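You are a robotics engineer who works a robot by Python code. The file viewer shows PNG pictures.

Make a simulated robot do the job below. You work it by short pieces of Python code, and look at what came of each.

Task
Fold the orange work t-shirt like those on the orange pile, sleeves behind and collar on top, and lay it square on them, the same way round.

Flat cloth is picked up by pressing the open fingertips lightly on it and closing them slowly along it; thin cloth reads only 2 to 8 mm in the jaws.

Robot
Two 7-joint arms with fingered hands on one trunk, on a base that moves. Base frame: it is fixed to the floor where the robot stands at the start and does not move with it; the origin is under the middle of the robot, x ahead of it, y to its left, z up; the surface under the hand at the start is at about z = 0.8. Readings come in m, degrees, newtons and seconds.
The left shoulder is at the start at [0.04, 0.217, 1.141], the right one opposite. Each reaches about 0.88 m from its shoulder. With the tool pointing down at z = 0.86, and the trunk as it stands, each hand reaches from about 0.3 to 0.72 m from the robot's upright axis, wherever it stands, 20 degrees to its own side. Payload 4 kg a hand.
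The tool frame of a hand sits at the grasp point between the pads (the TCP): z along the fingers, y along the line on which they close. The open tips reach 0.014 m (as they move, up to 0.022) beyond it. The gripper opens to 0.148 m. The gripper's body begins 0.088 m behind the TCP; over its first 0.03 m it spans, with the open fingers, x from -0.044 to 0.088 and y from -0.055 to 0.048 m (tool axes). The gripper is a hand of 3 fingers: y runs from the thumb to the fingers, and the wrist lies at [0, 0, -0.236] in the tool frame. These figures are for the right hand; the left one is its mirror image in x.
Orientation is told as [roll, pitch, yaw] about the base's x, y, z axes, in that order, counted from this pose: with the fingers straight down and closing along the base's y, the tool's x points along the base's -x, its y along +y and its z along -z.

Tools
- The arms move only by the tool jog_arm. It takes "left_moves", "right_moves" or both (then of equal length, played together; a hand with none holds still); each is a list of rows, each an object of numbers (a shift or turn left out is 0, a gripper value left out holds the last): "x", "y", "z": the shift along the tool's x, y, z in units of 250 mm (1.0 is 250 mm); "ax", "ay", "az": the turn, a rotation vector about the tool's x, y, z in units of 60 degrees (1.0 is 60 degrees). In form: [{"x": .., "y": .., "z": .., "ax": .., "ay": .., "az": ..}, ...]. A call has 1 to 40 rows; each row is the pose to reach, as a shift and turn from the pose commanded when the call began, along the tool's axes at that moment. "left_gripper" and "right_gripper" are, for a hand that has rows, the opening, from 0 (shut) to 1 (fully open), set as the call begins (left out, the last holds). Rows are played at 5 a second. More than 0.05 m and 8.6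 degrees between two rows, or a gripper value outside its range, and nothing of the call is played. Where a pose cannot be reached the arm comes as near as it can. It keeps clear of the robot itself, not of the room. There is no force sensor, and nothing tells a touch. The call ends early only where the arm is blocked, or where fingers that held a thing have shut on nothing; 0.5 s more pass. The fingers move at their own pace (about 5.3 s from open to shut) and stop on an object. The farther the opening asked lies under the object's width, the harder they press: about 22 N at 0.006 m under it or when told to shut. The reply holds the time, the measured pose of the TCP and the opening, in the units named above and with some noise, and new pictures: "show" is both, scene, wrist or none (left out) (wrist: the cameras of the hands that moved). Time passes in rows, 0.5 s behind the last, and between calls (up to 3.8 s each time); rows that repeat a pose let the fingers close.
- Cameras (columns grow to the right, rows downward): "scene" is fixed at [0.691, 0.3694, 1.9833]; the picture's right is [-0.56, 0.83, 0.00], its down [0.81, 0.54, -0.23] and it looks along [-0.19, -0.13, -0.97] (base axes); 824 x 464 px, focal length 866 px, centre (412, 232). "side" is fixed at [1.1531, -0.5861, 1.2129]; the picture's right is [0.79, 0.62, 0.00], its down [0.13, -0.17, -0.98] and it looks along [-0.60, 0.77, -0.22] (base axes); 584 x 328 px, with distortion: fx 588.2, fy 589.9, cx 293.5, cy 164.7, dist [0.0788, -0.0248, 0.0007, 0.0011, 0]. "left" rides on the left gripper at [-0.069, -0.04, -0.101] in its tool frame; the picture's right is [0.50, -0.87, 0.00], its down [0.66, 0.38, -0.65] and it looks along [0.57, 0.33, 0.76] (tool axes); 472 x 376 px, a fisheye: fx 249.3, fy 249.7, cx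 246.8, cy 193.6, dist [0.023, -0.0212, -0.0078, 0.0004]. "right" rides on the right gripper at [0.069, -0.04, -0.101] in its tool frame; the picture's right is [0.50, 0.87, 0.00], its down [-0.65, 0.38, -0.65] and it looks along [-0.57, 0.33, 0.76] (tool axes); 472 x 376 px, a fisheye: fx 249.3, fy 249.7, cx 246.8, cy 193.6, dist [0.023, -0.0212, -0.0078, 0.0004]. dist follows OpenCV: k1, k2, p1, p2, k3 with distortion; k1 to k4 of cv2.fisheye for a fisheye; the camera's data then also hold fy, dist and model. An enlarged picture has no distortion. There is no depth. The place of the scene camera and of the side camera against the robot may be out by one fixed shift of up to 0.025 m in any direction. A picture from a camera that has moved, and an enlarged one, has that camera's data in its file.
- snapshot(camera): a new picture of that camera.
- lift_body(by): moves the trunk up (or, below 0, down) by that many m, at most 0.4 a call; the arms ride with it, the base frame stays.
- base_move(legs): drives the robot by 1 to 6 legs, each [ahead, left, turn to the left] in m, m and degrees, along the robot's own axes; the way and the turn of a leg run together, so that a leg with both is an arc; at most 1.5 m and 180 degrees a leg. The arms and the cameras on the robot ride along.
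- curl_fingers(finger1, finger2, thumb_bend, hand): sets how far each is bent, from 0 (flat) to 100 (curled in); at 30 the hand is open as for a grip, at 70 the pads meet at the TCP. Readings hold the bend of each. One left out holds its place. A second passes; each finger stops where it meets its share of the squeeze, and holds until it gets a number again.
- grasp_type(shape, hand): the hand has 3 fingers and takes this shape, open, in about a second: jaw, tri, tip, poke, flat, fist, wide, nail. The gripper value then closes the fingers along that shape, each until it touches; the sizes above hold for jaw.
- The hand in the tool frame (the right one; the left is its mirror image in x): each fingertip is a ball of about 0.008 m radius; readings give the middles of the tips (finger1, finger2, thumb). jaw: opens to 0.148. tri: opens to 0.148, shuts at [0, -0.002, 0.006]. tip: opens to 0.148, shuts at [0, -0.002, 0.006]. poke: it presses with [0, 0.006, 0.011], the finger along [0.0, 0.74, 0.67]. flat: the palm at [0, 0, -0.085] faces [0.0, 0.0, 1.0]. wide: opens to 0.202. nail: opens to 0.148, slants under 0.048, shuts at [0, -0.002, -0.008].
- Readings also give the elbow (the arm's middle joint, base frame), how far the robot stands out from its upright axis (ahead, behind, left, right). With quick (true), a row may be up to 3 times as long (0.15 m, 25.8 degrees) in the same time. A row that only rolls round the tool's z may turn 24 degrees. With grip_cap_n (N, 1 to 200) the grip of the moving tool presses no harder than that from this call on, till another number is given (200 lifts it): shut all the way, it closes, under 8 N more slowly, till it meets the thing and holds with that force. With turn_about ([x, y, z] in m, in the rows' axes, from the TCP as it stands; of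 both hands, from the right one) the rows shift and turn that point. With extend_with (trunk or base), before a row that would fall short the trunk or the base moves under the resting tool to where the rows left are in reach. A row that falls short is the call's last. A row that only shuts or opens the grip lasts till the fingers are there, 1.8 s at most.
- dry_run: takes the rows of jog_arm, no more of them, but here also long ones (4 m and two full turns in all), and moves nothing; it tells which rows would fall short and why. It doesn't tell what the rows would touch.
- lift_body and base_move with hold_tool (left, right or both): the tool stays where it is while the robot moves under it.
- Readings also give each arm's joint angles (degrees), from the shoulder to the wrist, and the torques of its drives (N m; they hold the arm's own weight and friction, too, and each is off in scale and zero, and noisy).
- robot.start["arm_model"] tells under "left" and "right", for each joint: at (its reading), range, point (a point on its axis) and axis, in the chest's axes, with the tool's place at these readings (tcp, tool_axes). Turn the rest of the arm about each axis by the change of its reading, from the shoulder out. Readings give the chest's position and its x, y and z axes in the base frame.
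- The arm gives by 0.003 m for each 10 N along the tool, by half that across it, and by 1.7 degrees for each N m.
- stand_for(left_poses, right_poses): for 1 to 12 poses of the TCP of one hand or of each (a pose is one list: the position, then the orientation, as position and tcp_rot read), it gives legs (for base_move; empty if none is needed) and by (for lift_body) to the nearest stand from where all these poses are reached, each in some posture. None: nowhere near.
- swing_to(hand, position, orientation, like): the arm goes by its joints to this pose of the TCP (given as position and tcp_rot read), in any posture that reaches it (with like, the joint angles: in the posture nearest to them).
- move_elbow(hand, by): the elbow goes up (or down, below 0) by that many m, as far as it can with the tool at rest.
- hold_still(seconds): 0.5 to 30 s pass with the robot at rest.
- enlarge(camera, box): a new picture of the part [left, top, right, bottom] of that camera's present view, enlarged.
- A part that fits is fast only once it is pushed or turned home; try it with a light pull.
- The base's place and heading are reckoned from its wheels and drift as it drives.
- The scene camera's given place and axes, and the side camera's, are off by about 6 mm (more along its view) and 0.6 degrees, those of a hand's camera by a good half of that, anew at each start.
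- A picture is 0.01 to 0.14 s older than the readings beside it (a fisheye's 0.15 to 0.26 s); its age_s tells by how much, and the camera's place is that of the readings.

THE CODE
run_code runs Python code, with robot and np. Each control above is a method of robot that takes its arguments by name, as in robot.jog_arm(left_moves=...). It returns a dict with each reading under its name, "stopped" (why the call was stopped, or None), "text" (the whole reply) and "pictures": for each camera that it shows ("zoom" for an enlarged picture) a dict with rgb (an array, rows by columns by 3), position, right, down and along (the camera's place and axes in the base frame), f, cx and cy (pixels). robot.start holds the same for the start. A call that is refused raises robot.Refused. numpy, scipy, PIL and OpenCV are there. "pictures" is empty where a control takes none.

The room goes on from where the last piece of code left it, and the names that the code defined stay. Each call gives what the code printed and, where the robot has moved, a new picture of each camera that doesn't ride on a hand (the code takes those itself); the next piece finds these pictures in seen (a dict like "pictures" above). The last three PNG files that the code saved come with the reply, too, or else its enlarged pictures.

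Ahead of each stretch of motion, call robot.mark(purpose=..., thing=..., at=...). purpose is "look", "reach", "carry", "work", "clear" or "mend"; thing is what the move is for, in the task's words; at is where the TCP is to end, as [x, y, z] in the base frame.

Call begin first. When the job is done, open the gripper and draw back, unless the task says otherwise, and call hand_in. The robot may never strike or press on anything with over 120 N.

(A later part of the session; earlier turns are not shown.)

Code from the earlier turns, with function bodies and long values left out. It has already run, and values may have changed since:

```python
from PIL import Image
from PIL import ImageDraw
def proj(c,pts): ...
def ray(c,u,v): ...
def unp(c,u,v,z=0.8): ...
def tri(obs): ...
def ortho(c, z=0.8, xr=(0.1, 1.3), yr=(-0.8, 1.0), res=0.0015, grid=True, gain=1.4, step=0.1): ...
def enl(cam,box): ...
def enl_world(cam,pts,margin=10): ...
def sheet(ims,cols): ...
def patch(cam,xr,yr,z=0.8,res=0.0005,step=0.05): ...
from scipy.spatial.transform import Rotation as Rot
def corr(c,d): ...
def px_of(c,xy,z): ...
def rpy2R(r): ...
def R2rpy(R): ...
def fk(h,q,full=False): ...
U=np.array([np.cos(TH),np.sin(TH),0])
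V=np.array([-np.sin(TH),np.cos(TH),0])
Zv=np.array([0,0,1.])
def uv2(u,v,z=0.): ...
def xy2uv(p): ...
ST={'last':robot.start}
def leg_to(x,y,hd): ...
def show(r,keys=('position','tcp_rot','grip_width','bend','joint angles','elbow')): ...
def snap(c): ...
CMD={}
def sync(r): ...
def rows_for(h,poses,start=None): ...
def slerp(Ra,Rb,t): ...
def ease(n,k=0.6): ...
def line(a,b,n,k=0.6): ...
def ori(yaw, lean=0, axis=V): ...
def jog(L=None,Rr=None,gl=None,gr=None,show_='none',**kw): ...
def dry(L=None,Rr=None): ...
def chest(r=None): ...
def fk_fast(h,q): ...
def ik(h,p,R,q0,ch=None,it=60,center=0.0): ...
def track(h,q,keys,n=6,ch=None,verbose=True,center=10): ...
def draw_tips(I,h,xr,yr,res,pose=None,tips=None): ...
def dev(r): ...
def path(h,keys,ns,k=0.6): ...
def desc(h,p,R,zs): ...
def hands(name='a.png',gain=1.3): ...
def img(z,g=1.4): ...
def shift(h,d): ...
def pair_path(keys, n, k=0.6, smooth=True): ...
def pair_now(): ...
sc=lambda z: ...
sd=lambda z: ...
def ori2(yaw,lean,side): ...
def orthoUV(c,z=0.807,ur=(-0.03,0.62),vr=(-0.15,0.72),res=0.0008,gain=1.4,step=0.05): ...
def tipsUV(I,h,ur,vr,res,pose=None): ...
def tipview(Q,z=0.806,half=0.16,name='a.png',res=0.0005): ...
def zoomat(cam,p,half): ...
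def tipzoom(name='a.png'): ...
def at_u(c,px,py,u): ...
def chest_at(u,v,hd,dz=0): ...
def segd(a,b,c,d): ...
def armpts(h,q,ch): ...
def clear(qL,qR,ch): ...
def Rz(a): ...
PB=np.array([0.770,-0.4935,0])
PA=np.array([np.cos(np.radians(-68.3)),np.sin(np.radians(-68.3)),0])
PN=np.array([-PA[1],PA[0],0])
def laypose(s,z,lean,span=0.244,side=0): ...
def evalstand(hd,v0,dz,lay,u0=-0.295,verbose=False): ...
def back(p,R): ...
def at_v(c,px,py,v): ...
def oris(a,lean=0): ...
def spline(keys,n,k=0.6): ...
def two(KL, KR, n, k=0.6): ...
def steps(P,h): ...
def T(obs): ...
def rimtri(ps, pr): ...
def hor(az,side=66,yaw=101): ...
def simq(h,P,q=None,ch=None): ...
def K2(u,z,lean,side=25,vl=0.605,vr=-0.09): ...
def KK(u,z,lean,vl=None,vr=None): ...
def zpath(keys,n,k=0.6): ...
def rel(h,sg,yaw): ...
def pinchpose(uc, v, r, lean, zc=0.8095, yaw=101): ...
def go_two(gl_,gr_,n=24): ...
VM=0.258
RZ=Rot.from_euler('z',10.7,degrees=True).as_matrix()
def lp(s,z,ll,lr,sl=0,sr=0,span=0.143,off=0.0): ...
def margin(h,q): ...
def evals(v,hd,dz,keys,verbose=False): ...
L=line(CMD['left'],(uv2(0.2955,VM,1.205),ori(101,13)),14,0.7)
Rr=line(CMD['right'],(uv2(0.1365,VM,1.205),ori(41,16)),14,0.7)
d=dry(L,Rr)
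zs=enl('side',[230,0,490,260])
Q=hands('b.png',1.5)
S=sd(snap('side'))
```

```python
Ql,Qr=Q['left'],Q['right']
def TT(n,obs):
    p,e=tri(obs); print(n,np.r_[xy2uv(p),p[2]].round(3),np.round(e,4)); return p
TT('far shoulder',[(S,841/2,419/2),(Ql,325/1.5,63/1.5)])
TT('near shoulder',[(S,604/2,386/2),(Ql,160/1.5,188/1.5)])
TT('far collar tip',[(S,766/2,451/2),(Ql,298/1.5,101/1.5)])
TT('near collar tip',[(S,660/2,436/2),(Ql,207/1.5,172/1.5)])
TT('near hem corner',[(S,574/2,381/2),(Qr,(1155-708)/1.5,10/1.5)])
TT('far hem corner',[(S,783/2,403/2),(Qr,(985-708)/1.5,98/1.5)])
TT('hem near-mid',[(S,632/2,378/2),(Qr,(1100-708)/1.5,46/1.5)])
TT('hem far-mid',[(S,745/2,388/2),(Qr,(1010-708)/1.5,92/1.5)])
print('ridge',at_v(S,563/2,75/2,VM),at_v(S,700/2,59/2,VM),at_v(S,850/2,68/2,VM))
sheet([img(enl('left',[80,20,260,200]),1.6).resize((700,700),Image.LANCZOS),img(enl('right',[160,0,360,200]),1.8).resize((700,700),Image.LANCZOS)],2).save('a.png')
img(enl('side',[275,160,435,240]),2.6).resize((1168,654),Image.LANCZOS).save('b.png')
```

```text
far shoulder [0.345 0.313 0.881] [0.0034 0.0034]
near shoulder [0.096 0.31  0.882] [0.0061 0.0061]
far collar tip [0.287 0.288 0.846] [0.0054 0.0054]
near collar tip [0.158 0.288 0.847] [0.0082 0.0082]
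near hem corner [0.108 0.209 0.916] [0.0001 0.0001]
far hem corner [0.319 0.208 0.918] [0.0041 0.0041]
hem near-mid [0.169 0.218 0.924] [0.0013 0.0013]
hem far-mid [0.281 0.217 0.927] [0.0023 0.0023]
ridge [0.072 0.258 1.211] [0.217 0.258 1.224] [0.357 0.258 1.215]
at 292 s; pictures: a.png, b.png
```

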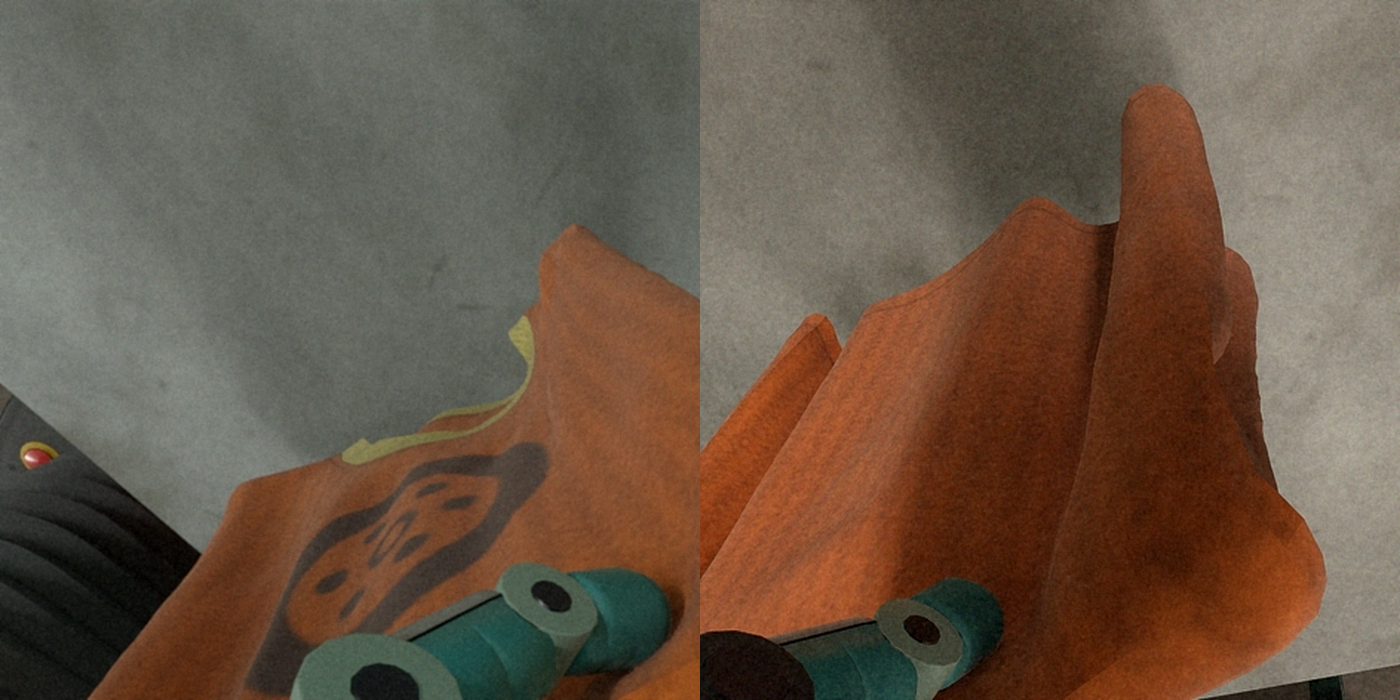

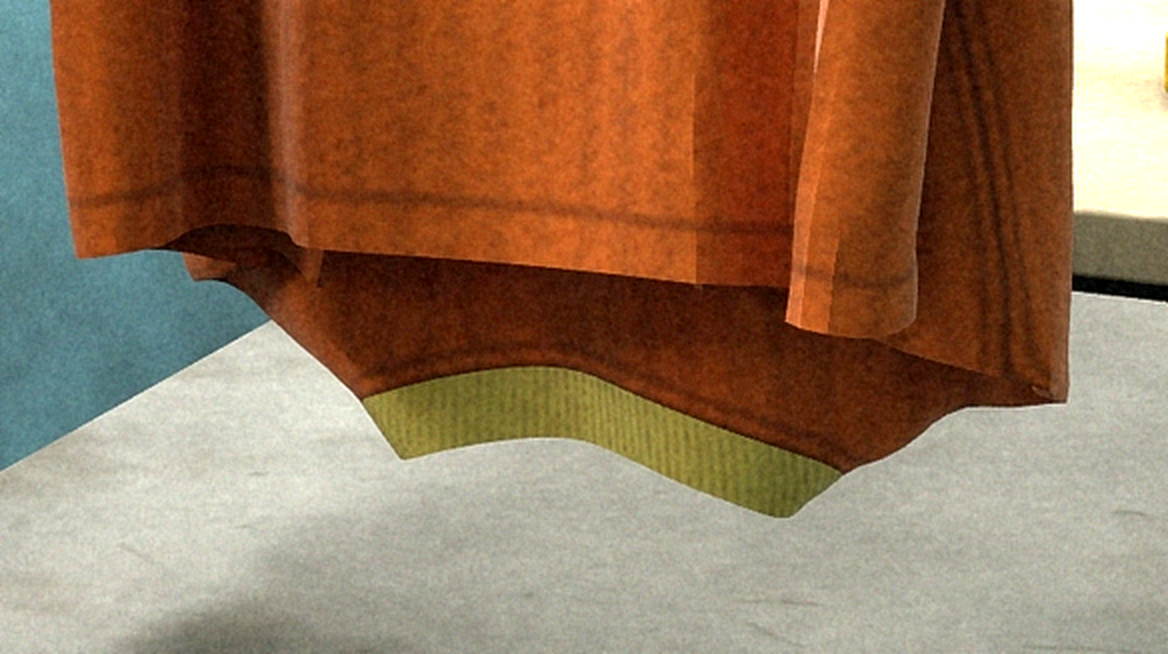

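```python
OFFL=np.array([0.0003,0.0033,0.0057]); OFFR=np.array([-0.0056,0.0007,0.0066])   # pin points in the tool frames
pinL=CMD['left'][0]+CMD['left'][1]@OFFL; pinR=CMD['right'][0]+CMD['right'][1]@OFFR
print(xy2uv(pinL),pinL[2],xy2uv(pinR),pinR[2]); SPAN=float(np.linalg.norm(pinL-pinR)); print(SPAN)
def lp(s,z,ll,lr,sl=0,sr=0,off=0.0,PB_=None,RZ_=None):
    RZ_=RZ if RZ_ is None else RZ_; PB_=PB if PB_ is None else PB_
    pa=RZ_@(-V); pn=RZ_@U
    c=PB_-s*pa+z*Zv+off*pn
    A=RZ_@ori2(101,ll,sl); B=RZ_@ori2(41,lr,sr)
    return (c+SPAN/2*pn-A@OFFL,A),(c-SPAN/2*pn-B@OFFR,B)
res=[]
for (l0,r0,l1,r1,s0,s1) in [(13,16,22,24,20,5),(13,16,25,28,20,10),(13,16,28,30,22,15),(13,16,20,22,15,0)]:
    keys=[(0.39,1.15,l0,r0,s0,s0),(0.26,1.10,(l0+l1)/2,(r0+r1)/2,s0,s0),(0.1,0.99,l1,r1,(s0+s1)/2,(s0+s1)/2),(0.025,0.885,l1,r1,s1,s1)]
    for v in (-0.5,-0.46,-0.42,-0.38,-0.34):
        for hd in (-35,-28,-21,-14,-7):
            for dz in (0.0,0.05,0.1):
                w,c=evals(v,hd,dz,keys); res.append((round(float(w),1),round(float(c),3),v,hd,dz,(l0,r0,l1,r1,s0,s1),keys))
res.sort(key=lambda x:-x[0])
for x in res[:16]: print(x[:6])
print()
for x in [x for x in res if x[4]==0.1][:8]: print(x[:6])
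b=[x for x in res if x[4]==0.1][0]; evals(*b[2:5],b[6],True)
```

```text
[0.2935668 0.2577   ] 1.1987037521513895 [0.14264464 0.26140622] 1.1998959698655405
0.15097237108060851
(10.1, 0.142, -0.38, -21, 0.0, (13, 16, 22, 24, 20, 5))
(9.6, 0.141, -0.42, -14, 0.1, (13, 16, 20, 22, 15, 0))
(9.3, 0.132, -0.46, -7, 0.05, (13, 16, 20, 22, 15, 0))
(9.3, 0.144, -0.42, -14, 0.05, (13, 16, 20, 22, 15, 0))
(9.2, 0.122, -0.46, -7, 0.0, (13, 16, 20, 22, 15, 0))
(9.0, 0.134, -0.42, -14, 0.0, (13, 16, 22, 24, 20, 5))
(8.9, 0.144, -0.34, -28, 0.0, (13, 16, 22, 24, 20, 5))
(8.7, 0.146, -0.38, -21, 0.1, (13, 16, 20, 22, 15, 0))
(8.5, 0.135, -0.42, -14, 0.0, (13, 16, 20, 22, 15, 0))
(8.4, 0.15, -0.38, -21, 0.05, (13, 16, 20, 22, 15, 0))
(7.8, 0.146, -0.38, -21, 0.0, (13, 16, 20, 22, 15, 0))
(7.7, 0.148, -0.34, -28, 0.1, (13, 16, 20, 22, 15, 0))
(7.4, 0.15, -0.34, -28, 0.05, (13, 16, 20, 22, 15, 0))
(6.8, 0.133, -0.5, -7, 0.1, (13, 16, 22, 24, 20, 5))
(6.8, 0.133, -0.5, -7, 0.1, (13, 16, 25, 28, 20, 10))
(6.8, 0.15, -0.34, -28, 0.0, (13, 16, 20, 22, 15, 0))

(9.6, 0.141, -0.42, -14, 0.1, (13, 16, 20, 22, 15, 0))
(8.7, 0.146, -0.38, -21, 0.1, (13, 16, 20, 22, 15, 0))
(7.7, 0.148, -0.34, -28, 0.1, (13, 16, 20, 22, 15, 0))
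(6.8, 0.133, -0.5, -7, 0.1, (13, 16, 22, 24, 20, 5))
(6.8, 0.133, -0.5, -7, 0.1, (13, 16, 25, 28, 20, 10))
(5.9, 0.145, -0.46, -14, 0.1, (13, 16, 22, 24, 20, 5))
(5.9, 0.145, -0.46, -14, 0.1, (13, 16, 25, 28, 20, 10))
(5.8, 0.133, -0.46, -14, 0.1, (13, 16, 28, 30, 22, 15))
(0.39, 1.15, 13, 16, 15, 15) [ 121.   40. -114.   92. -124.  119.   29.] 0.0 [ 107.  -13.  -83.   84. -113.   90.  111.] 0.0 0.149
(0.26, 1.1, 16.5, 19.0, 15, 15) [ 111.   23. -111.   82. -125.  113.   40.] 0.0 [ 101.    6.  -88.  102. -117.   84.  112.] 0.0 0.154
(0.1, 0.99, 20, 22, 7.5, 7.5) [  95.    2. -107.   57. -128.   99.   50.] 0.0 [  93.   24. -100.  108. -128.   76.  104.] 0.0 0.15
(0.025, 0.885, 20, 22, 0, 0) [  80.  -13. -104.   25. -126.   81.   46.] 0.0 [  85.   28. -108.  102. -139.   70.  101.] 0.0 0.141
at 292 s; pictures: none, as the robot has not moved
```

```python
bx,by,bh=ST['last']['robot x, y, heading']
NB=uv2(-0.296,-0.42,0); NH=-3.0
def tonow(pose):
    Rrel=Rot.from_euler('z',bh-NH,degrees=True).as_matrix()
    return (Rrel@(pose[0]-NB)+np.array([bx,by,0]),Rrel@pose[1])
tl,tr=lp(0.41,1.205,13,16,13,13)
tl,tr=tonow(tl),tonow(tr); print(xy2uv(tl[0]),xy2uv(tr[0]))
def pins_path(tl,tr,n,k=0.7):
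    a0=CMD['left'][0]+CMD['left'][1]@OFFL; b0=CMD['right'][0]+CMD['right'][1]@OFFR
    a1=tl[0]+tl[1]@OFFL; b1=tr[0]+tr[1]@OFFR
    L=[];Rr=[]
    for t in ease(n,k):
        c=(a0+b0)/2*(1-t)+(a1+b1)/2*t; d=(a0-b0)*(1-t)+(a1-b1)*t; d*=SPAN/np.linalg.norm(d)
        A=slerp(CMD['left'][1],tl[1],t); B=slerp(CMD['right'][1],tr[1],t)
        L.append((c+d/2-A@OFFL,A)); Rr.append((c-d/2-B@OFFR,B))
    return L,Rr
L,Rr=pins_path(tl,tr,14)
print(steps(L,'left'),steps(Rr,'right'))
d=dry(L,Rr); print(d['text'][:500])
```

```text
[0.22838629 0.60232032] [0.08540633 0.53257165]
(np.float64(0.0421240525879002), np.float64(3.3478883044974443)) (np.float64(0.03335538017106863), np.float64(3.3478883044974435))
every row is in reach
left fingertips at the last pose, as now bent (base frame): [[0.456, 0.711, 1.208], [0.467, 0.694, 1.202], [0.539, 0.752, 1.23]]
right fingertips at the last pose, as now bent (base frame): [[0.267, 0.565, 1.181], [0.335, 0.624, 1.206], [0.345, 0.606, 1.202]]
at 292 s; pictures: scene, side
```

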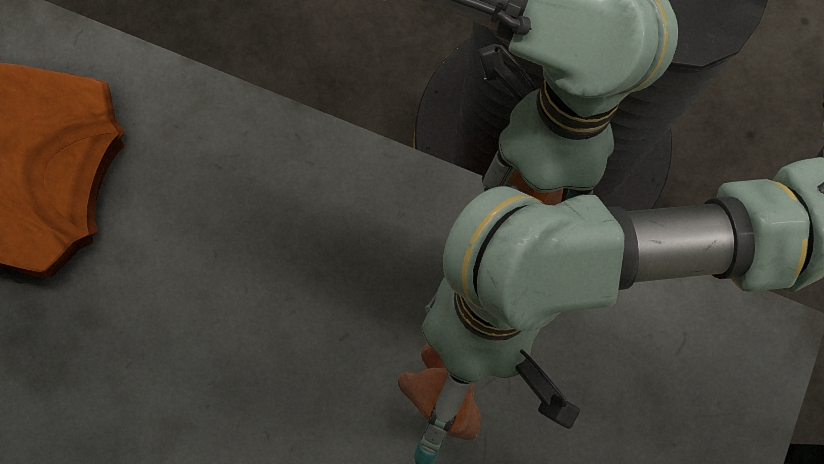

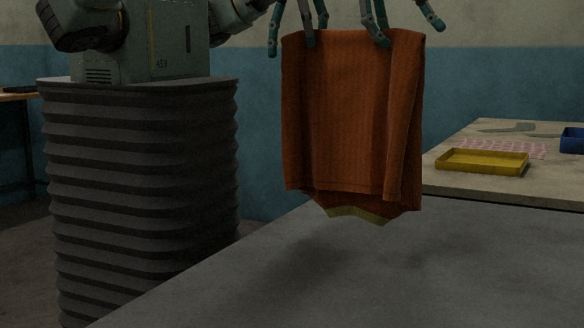

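```python
robot.mark(purpose='carry',thing='folded t-shirt to the orange pile',at=list(lp(0.025,0.888,20,22,0,0)[0][0]))
r=jog(L,Rr); dev(r)
mid=uv2(-0.304,-0.08,0)
l1=leg_to(mid[0],mid[1],4.0)
sav=ST['last']; ST['last']=dict(sav); ST['last']['robot x, y, heading']=[mid[0],mid[1],4.0]
l2=leg_to(NB[0],NB[1],NH); ST['last']=sav
print(l1,l2)
r=robot.base_move(legs=[l1,l2]); ST['last']=r; show(r); sync(r)
print(xy2uv(np.r_[r['robot x, y, heading'][:2],0]))
```

```text
left dev mm [-1.7 -0.9 -0.1] rot [-12.8, -12.7, 125.8] w 0.0792 bend [69.0, 68.0, 31.0] tq [16.95, -5.12, 6.61, -2.66, -0.48, -0.16, 0.06] tips [[-0.0119, 0.0024, 0.0063], [0.0102, 0.004, 0.0059], [0.0002, -0.0924, 0.002]]
right dev mm [-0.2 -0.8 -1.2] rot [3.6, -20.0, 63.3] w 0.0757 bend [26.0, 66.0, 70.0] tq [15.4, 8.63, 4.07, -2.73, -0.01, -0.33, 0.05] tips [[0.0749, 0.043, 0.0043], [-0.012, 0.0091, 0.0072], [0.0002, -0.0065, 0.0057]]
[0.016011814078384708, -0.33841418313128097, -7.1] [0.06986956360533314, -0.33305588224705635, -7.0]
stopped None clock 300.9 base [0.1418, -0.4051, -3.5] chest [0.1456, -0.4028, 1.2411]
left position=[0.6871, -0.0896, 1.2112] tcp_rot=[-13.1, -12.9, 111.8] grip_width=0.0796 bend=[69.0, 68.0, 31.0] joint angles=[128.7, 42.3, -115.5, 90.6, -122.0, 122.4, 22.2] elbow=[0.441, 0.0209, 1.411]
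right position=[0.5415, -0.1515, 1.2078] tcp_rot=[3.6, -20.0, 49.1] grip_width=0.0757 bend=[26.0, 66.0, 70.0] joint angles=[115.9, -17.9, -82.6, 75.0, -105.0, 93.3, 105.2] elbow=[0.48, -0.5, 1.392]
[-0.30010199 -0.42471389]
at 301 s; pictures: scene, side
```

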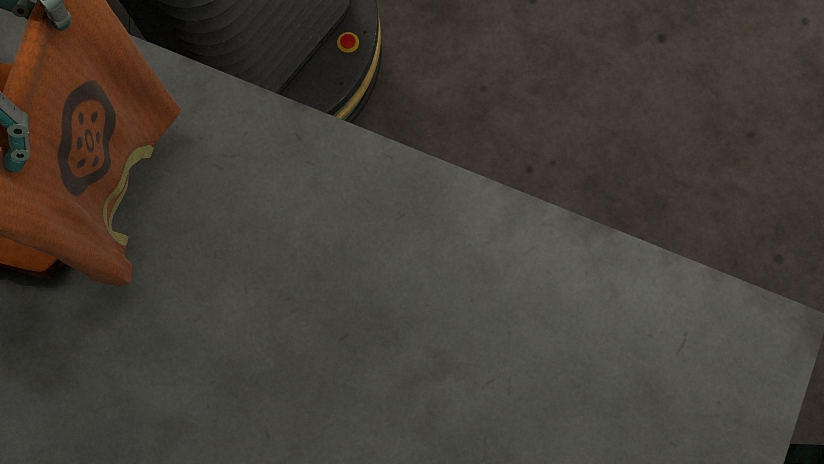

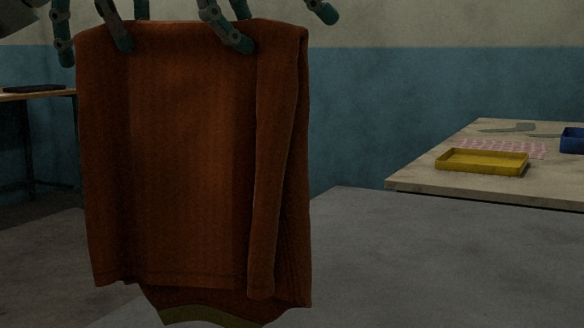

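```python
Q=hands('a.png',1.5)
for h in Q: print(h,xy2uv(Q[h]['position']),Q[h]['position'][2])
A=[orthoUV(Q[h],z=0.85,ur=(-0.05,0.55),vr=(-0.75,-0.1),res=0.001,gain=1.6) for h in ('left','right')]
PC={'sf':(0.782,-0.143),'sn':(0.521,-0.247),'bn':(0.643,-0.543),'bf':(0.897,-0.444)}
for I in A:
    D=ImageDraw.Draw(I); pts=[xy2uv(np.array([*p,0])) for p in PC.values()]; pp=[((-0.1-v)/0.001,(0.55-u)/0.001) for u,v in pts]; D.line(pp+pp[:1],fill=(0,255,0))
sheet(A,2).save('b.png')
```

```text
left [ 0.30205994 -0.17420933] 1.3305
right [ 0.09208142 -0.34936158] 1.2765
at 304 s; pictures: a.png, b.png
```

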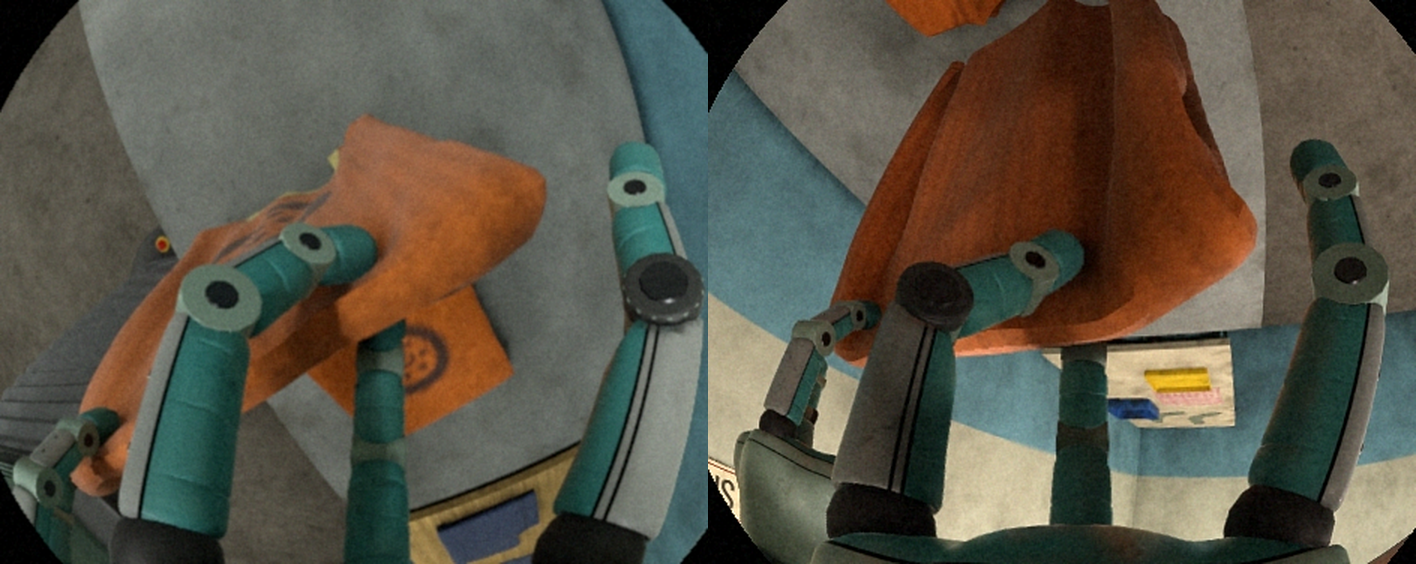

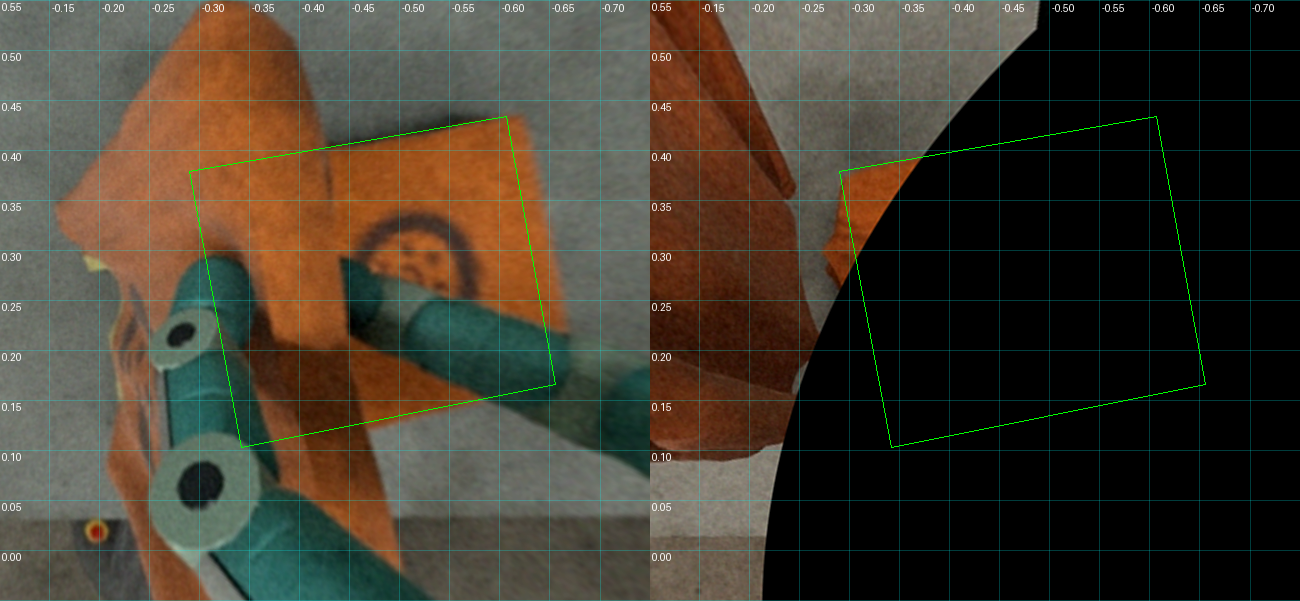

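```python
r=robot.hold_still(seconds=0.5) if False else ST['last']
def tipsW(h):
    p=np.array(r[h+'_position']);R=rpy2R(r[h+'_tcp_rot']); return [p+R@np.array(t) for t in r[h+'_fingertips']]
zs=enl('side',[40,0,350,90]); Zs=sd(zs); I=img(zs,2.4); I=I.resize((I.width*2,I.height*2),Image.LANCZOS); D=ImageDraw.Draw(I)
for h in ('left','right'):
    for t in tipsW(h):
        x,y=proj(Zs,t)*2; rad=0.008*Zs['f']/np.linalg.norm(t-Zs['position'])*2; D.ellipse([x-rad,y-rad,x+rad,y+rad],outline=(255,255,0))
I.save('a.png')
zc=enl('scene',[0,0,330,300]); Zc=sc(zc); I=img(zc,1.8); I=I.resize((I.width*2,I.height*2),Image.LANCZOS); D=ImageDraw.Draw(I)
for h in ('left','right'):
    for t in tipsW(h):
        x,y=proj(Zc,t)*2; rad=0.008*Zc['f']/np.linalg.norm(t-Zc['position'])*2; D.ellipse([x-rad,y-rad,x+rad,y+rad],outline=(255,255,0))
I.save('b.png')
zl=enl('left',[195,170,365,310]); zr=enl('right',[100,0,210,60])
sheet([img(zl,1.6).resize((800,800),Image.LANCZOS),img(zr,2.0).resize((800,800),Image.LANCZOS)],2).save('c.png')
```

```text
at 304 s; pictures: a.png, b.png, c.png
```

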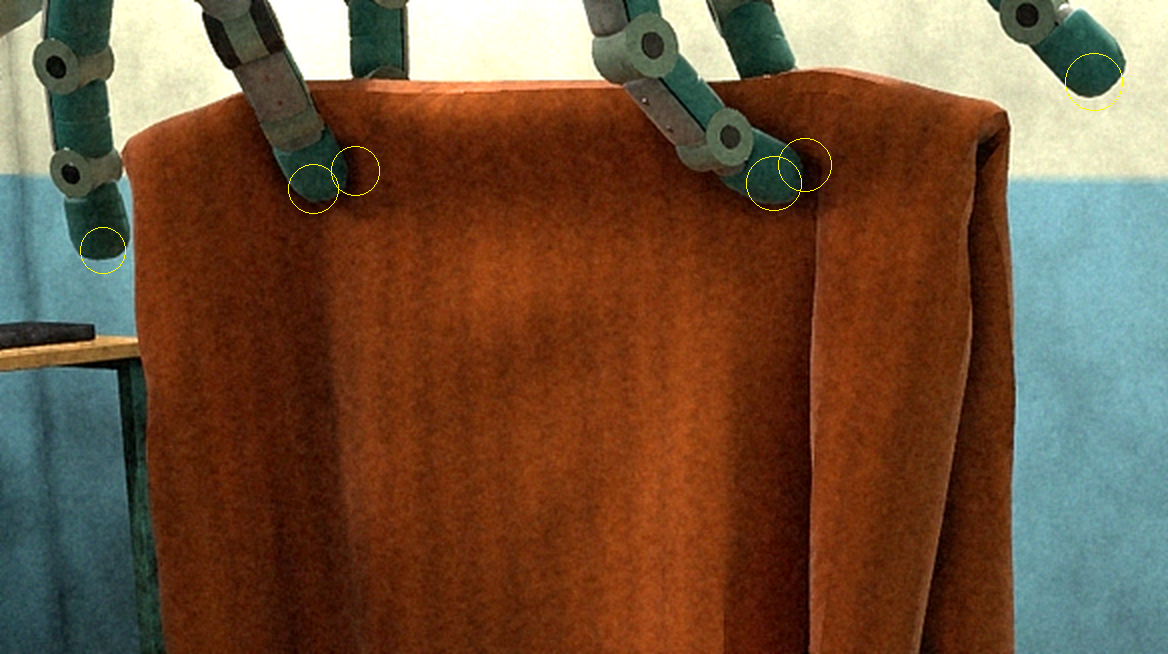

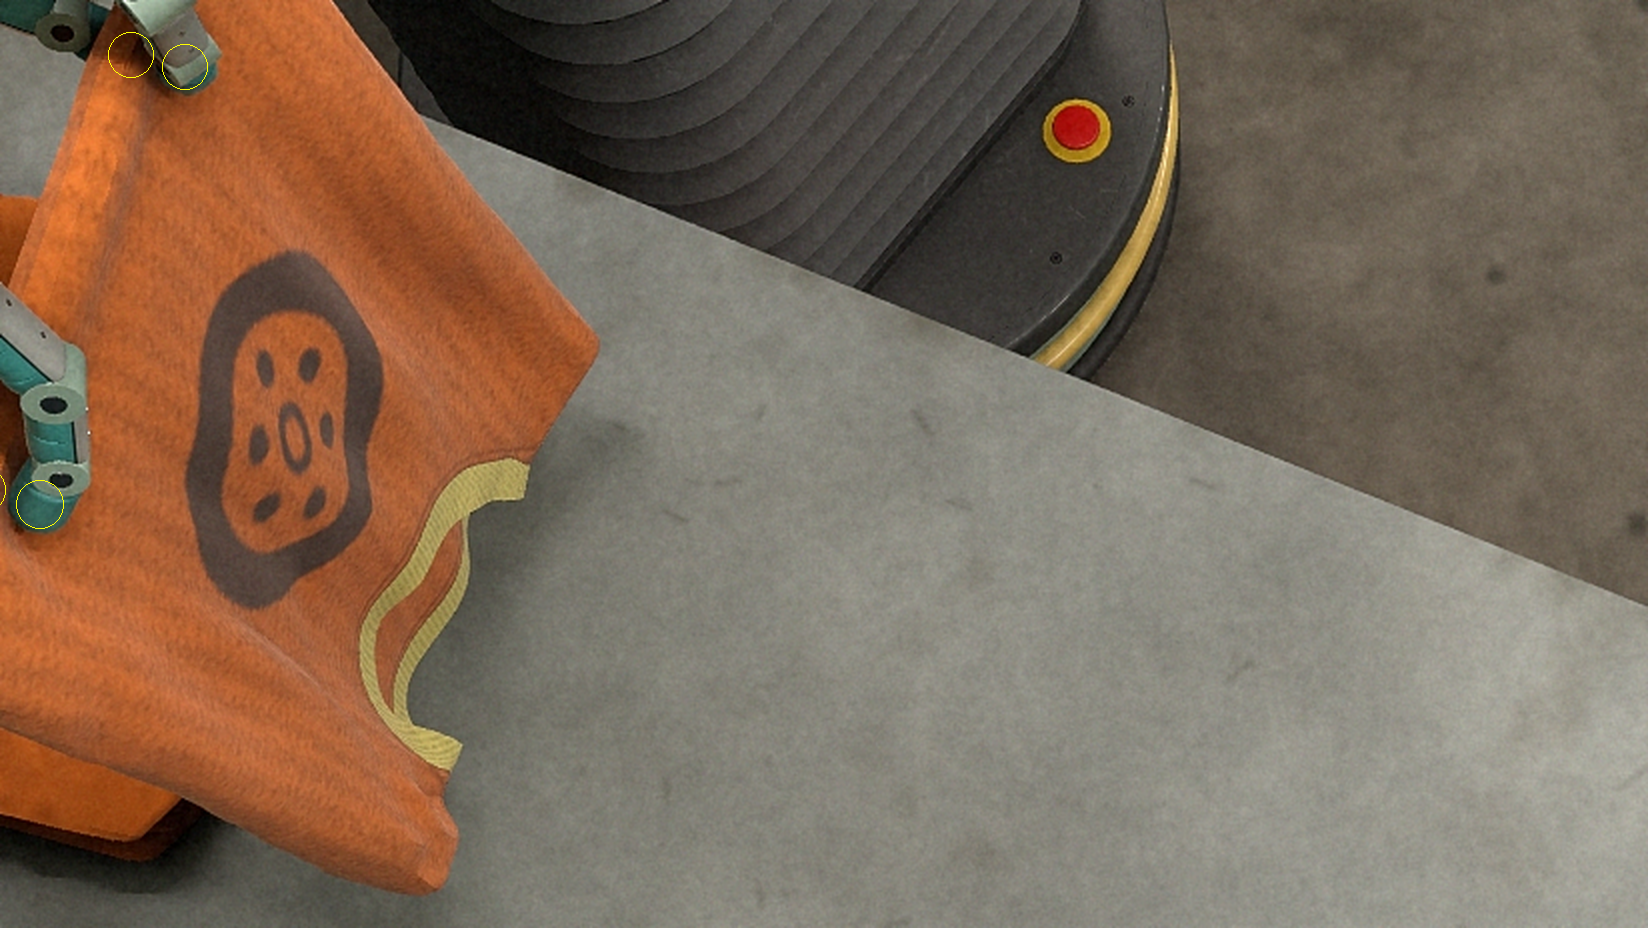

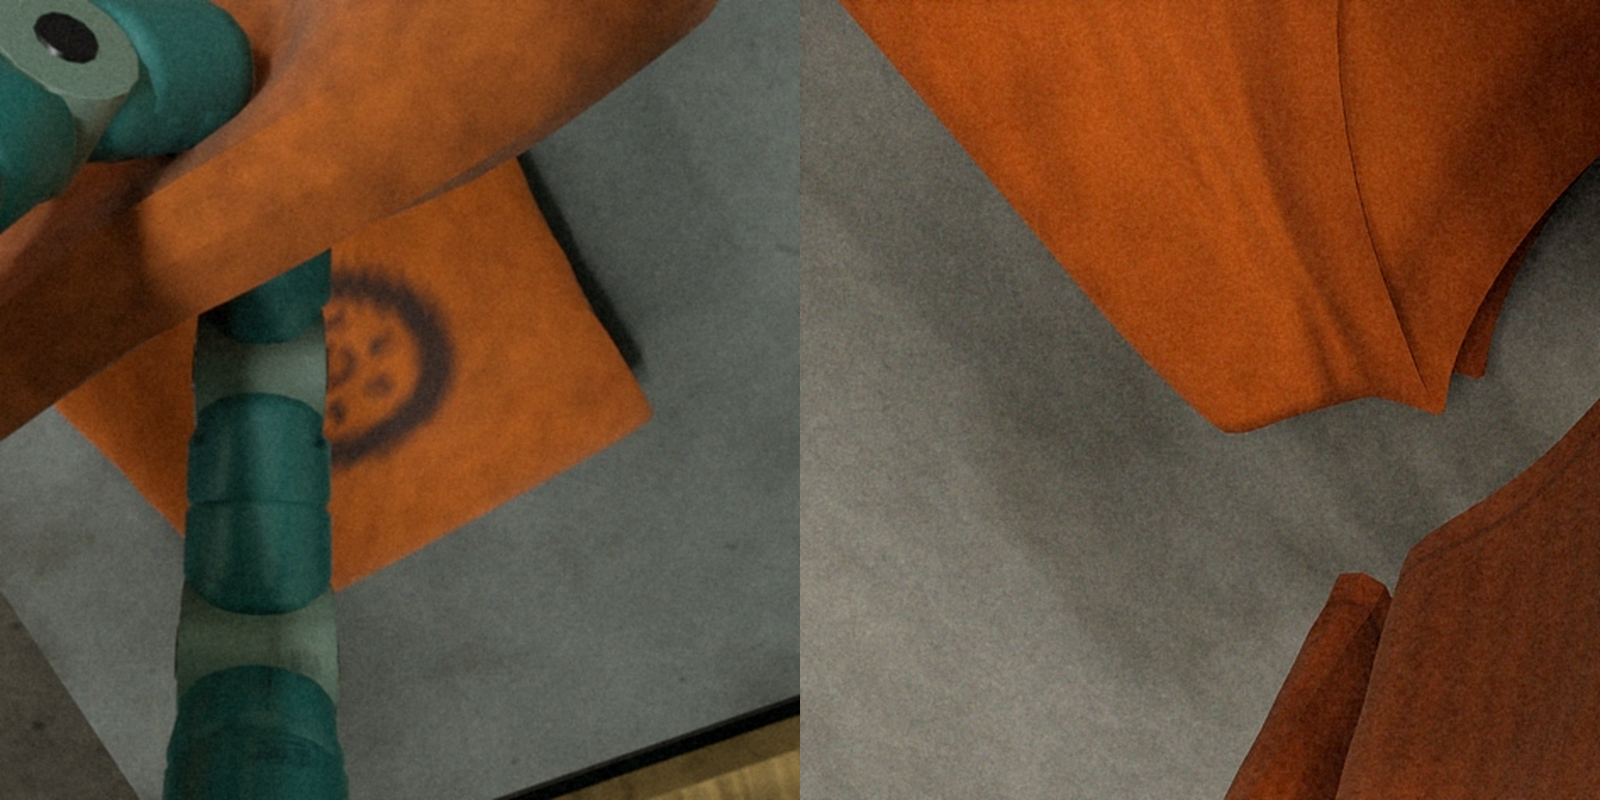

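```python
k=zr['rgb'].shape[1]/800; kl=zl['rgb'].shape[1]/800
p=TT('far shoulder',[(Zc,140/2,840/2),(zr,432*k,432*k)])
for zt in (0.85,0.86,0.87):
    a=unp(zl,653*kl,412*kl,zt); b=unp(zl,335*kl,590*kl,zt); c=unp(zl,517*kl,157*kl,zt); n1=unp(zl,57*kl,405*kl,zt); n2=unp(zl,185*kl,540*kl,zt); lg=unp(zl,335*kl,365*kl,zt)
    sf=unp(zr,432*k,432*k,zt); ct=unp(zr,640*k,414*k,zt)
    f=lambda q:(round(float(-(q-PB)@PA),3),round(float((q-PB)@PN),3))
    print(zt,'bf',f(a),'bottom',f(b),'far edge',f(c),'near',f(n1),f(n2),'logo',f(lg),'sf',f(sf),'tip',f(ct),'sf scene',f(unp(Zc,70,420,zt)))
print('pins',f(CMD['left'][0]+CMD['left'][1]@OFFL),f(CMD['right'][0]+CMD['right'][1]@OFFR))
S=sd(snap('side')); Ql=Q['left']; Qr=Q['right']
for nm,obs in [('far shoulder',[(Zc,430/2,893/2),(S,311,306)]),('near shoulder',[(Zc,599/2,345/2),(Ql,200/1.5,230/1.5)]),('far tip',[(Zc,461/2,745/2),(Ql,332/1.5,152/1.5)]),('near tip',[(Zc,524/2,498/2),(S,166,326)]),('far hem',[(zr,555*k,573*k),(S,260,298)])]:
    p,e=tri(obs); print(nm,f(p),round(p[2],3),np.round(e,4))
```

```text
far shoulder [ 0.37  -0.293  0.851] [0.0019 0.0019]
0.85 bf (-0.015, 0.137) bottom (-0.022, -0.086) far edge (0.179, 0.14) near (0.19, -0.144) (0.067, -0.139) logo (0.123, -0.003) sf (0.321, 0.132) tip (0.355, 0.066) sf scene (0.317, 0.133)
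0.86 bf (-0.006, 0.136) bottom (-0.012, -0.082) far edge (0.185, 0.139) near (0.196, -0.14) (0.075, -0.135) logo (0.13, -0.001) sf (0.321, 0.125) tip (0.354, 0.061) sf scene (0.322, 0.134)
0.87 bf (0.004, 0.135) bottom (-0.002, -0.078) far edge (0.19, 0.137) near (0.201, -0.135) (0.083, -0.13) logo (0.136, 0.001) sf (0.321, 0.118) tip (0.353, 0.056) sf scene (0.327, 0.134)
pins (0.407, 0.07) (0.407, -0.08)
far shoulder (0.456, 0.129) 0.88 [0.002 0.002]
near shoulder (0.459, -0.121) 0.877 [0.0002 0.0002]
far tip (0.442, 0.067) 0.857 [0.0042 0.0042]
near tip (0.43, -0.061) 0.838 [0.0054 0.0054]
far hem (0.364, 0.087) 0.924 [0.0059 0.0059]
at 304 s; pictures: none, as the robot has not moved
```

```python
def laypath(keys,n,k=0.6,off=-0.003):
    Kk=np.array(keys,float); s=np.r_[0,np.cumsum(np.linalg.norm(np.diff(Kk[:,:2],axis=0),axis=1))]; s/=s[-1]
    from scipy.interpolate import PchipInterpolator
    F=PchipInterpolator(s,Kk,axis=0); L=[];Rr=[]
    for t in np.clip(ease(n,k),0,1):
        q=F(t); a,b=lp(q[0],q[1],q[2],q[3],q[4],q[5],off); L.append(a); Rr.append(b)
    return L,Rr
KEYS=[(0.407,1.205,13,16,13,13),(0.393,1.16,13,16,14,14),(0.365,1.125,14,17,15,15),(0.25,1.09,16,19,15,15),(0.155,1.035,19,21,13,13),(0.065,0.96,22,24,10,10),(0.025,0.91,23,25,8,8),(0.015,0.885,23,25,8,8)]
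L,Rr=laypath(KEYS,30)
print(steps(L,'left'),steps(Rr,'right'))
d=dry(L,Rr); print(d['text'][:900])
print(simq('left',L)[-1],simq('right',Rr)[-1])
```

```text
(np.float64(0.028416326084962407), np.float64(1.0625116583348453)) (np.float64(0.028446972134923545), np.float64(0.9454533931493072))
left hand would fall short: row 27, 28, 29, 30 (row 27: joint 2 at its end (1 is at the shoulder); short by 0.011 m and 0.0 degrees; no clear posture reaches the last pose from here; it does with the base 0.1 m ahead and 0.0 to the left; it does with the tool turned by [-11.0, -26.0, -11.0] degrees about the base axes; with extend_with the robot looks for a place from which the rows are in reach)
left fingertips at the last pose, as now bent (base frame): [[0.829, -0.442, 0.887], [0.835, -0.463, 0.883], [0.914, -0.426, 0.925]]
right fingertips at the last pose, as now bent (base frame): [[0.614, -0.538, 0.849], [0.69, -0.498, 0.886], [0.695, -0.519, 0.884]]
(array([  84.,  -20., -141.,   19.,  -92.,   78.,   45.]), np.float64(0.0373)) (array([  82.,   33., -105.,  102., -133.,   59.,  100.]), np.float64(0.0001))
at 304 s; pictures: scene, side
```

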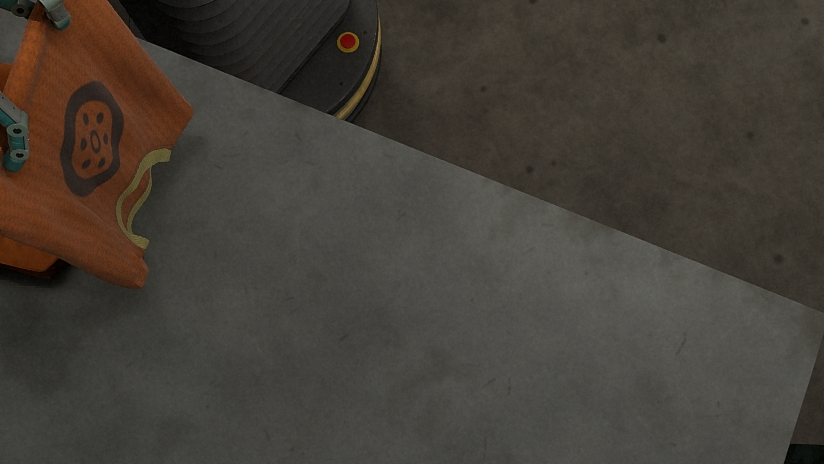

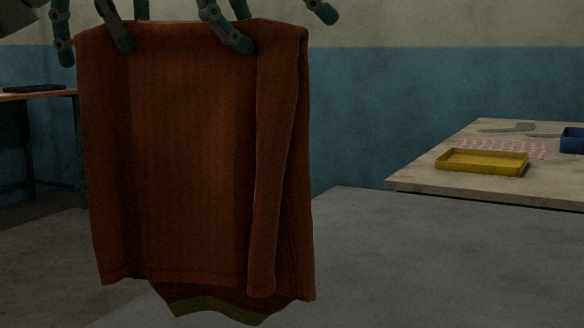

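```python
qL0=np.array(ST['last']['left_joint angles']); qR0=np.array(ST['last']['right_joint angles'])
for v in (-0.425,-0.47,-0.52,-0.56):
    for hd in (-14.5,-20):
        for dz in (0.1,0.02):
            out=[]
            for sd_ in (0,10,20):
                keys=[(0.27,1.10,16,19,15,15),(0.155,1.035,19,21,15,15),(0.065,0.96,22,24,sd_,sd_),(0.015,0.885,23,25,sd_,sd_),(-0.03,0.93,23,25,sd_,sd_)]
                w,c=evals(v,hd,dz,keys); w2,_=evals(v,hd,dz,keys[1:]); out.append((round(float(w)),round(float(w2)),round(float(c),3)))
            print(v,hd,dz,out)
```

```text
-0.425 -14.5 0.1 [(-69, -69, 0.145), (-99, -99, 0.13), (-178, -178, 0.119)]
-0.425 -14.5 0.02 [(-37, -37, 0.143), (-122, -122, 0.14), (-218, -218, 0.115)]
-0.425 -20 0.1 [(6, 6, 0.14), (-69, -69, 0.129), (-126, -126, 0.128)]
-0.425 -20 0.02 [(13, 13, 0.143), (-56, -56, 0.127), (-111, -111, 0.121)]
-0.47 -14.5 0.1 [(12, 12, 0.144), (-70, -70, 0.14), (-104, -104, 0.126)]
-0.47 -14.5 0.02 [(14, 14, 0.144), (-39, -39, 0.133), (-122, -122, 0.13)]
-0.47 -20 0.1 [(14, 23, 0.147), (2, 2, 0.134), (-68, -68, 0.122)]
-0.47 -20 0.02 [(14, 25, 0.147), (13, 13, 0.137), (-55, -55, 0.115)]
-0.52 -14.5 0.1 [(12, 20, 0.147), (12, 14, 0.141), (-41, -41, 0.131)]
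-0.52 -14.5 0.02 [(12, 25, 0.144), (12, 16, 0.14), (-32, -32, 0.114)]
-0.52 -20 0.1 [(6, 23, 0.147), (6, 23, 0.147), (6, 6, 0.131)]
-0.52 -20 0.02 [(6, 23, 0.147), (6, 23, 0.147), (6, 15, 0.134)]
-0.56 -14.5 0.1 [(6, 20, 0.147), (6, 23, 0.147), (6, 12, 0.133)]
-0.56 -14.5 0.02 [(5, 23, 0.14), (5, 23, 0.14), (5, 14, 0.133)]
-0.56 -20 0.1 [(-4, 17, 0.147), (-4, 17, 0.147), (-4, 17, 0.145)]
-0.56 -20 0.02 [(-10, 17, 0.142), (-10, 17, 0.142), (-10, 17, 0.142)]
at 304 s; pictures: none, as the robot has not moved
```

```python
K1=[(0.407,1.205,13,16,13,13),(0.395,1.16,13,16,14,14),(0.368,1.122,14,17,15,15),(0.31,1.10,15,18,15,15),(0.25,1.085,16,19,15,15),(0.205,1.063,17,20,15,15)]
L,Rr=laypath(K1,15,0.5)
print(steps(L,'left'),steps(Rr,'right'))
d=dry(L,Rr); print(d['text'][:200])
if 'would fall short' not in d['text']:
    r=jog(L,Rr); dev(r); show(r)
    Q=hands('a.png',1.5)
    I=img(enl('scene',[0,0,330,330]),1.7); I.resize((I.width*2,I.height*2),Image.LANCZOS).save('b.png')
```

```text
(np.float64(0.027920357466990668), np.float64(0.7044648812811748)) (np.float64(0.027922655985553494), np.float64(0.7044648812811763))
every row is in reach
left fingertips at the last pose, as now bent (base frame): [[0.759, -0.266, 1.066], [0.765, -0.286, 1.06], [0.848, -0.251, 1.094]]
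right fingertips at the last pose, as now bent
left dev mm [ 0.2 -0.5  0.2] rot [-17.1, -14.9, 111.5] w 0.0796 bend [69.0, 68.0, 31.0] tq [21.11, 0.57, 6.29, -2.09, -0.58, -0.2, 0.06] tips [[-0.0119, 0.0024, 0.0063], [0.0102, 0.004, 0.0059], [0.0002, -0.0924, 0.002]]
right dev mm [-0.1 -0.3  0.8] rot [3.8, -24.6, 48.0] w 0.0757 bend [26.0, 66.0, 70.0] tq [20.03, 0.21, 4.77, -1.52, 0.18, -0.12, -0.07] tips [[0.0749, 0.043, 0.0043], [-0.012, 0.0091, 0.0072], [0.0006, -0.0084, 0.0068]]
stopped None clock 308.8 base [0.1418, -0.4051, -3.5] chest [0.146, -0.4044, 1.2411]
left position=[0.7636, -0.2774, 1.0695] tcp_rot=[-17.1, -14.9, 111.5] grip_width=0.0796 bend=[69.0, 68.0, 31.0] joint angles=[105.7, 15.9, -109.6, 74.9, -126.9, 111.1, 42.8] elbow=[0.547, -0.138, 1.328]
right position=[0.6168, -0.3389, 1.0674] tcp_rot=[3.8, -24.6, 48.0] grip_width=0.0757 bend=[26.0, 66.0, 70.0] joint angles=[98.5, 13.4, -92.9, 106.1, -118.5, 78.0, 111.4] elbow=[0.525, -0.699, 1.293]
at 309 s; pictures: scene, side, a.png, b.png
```

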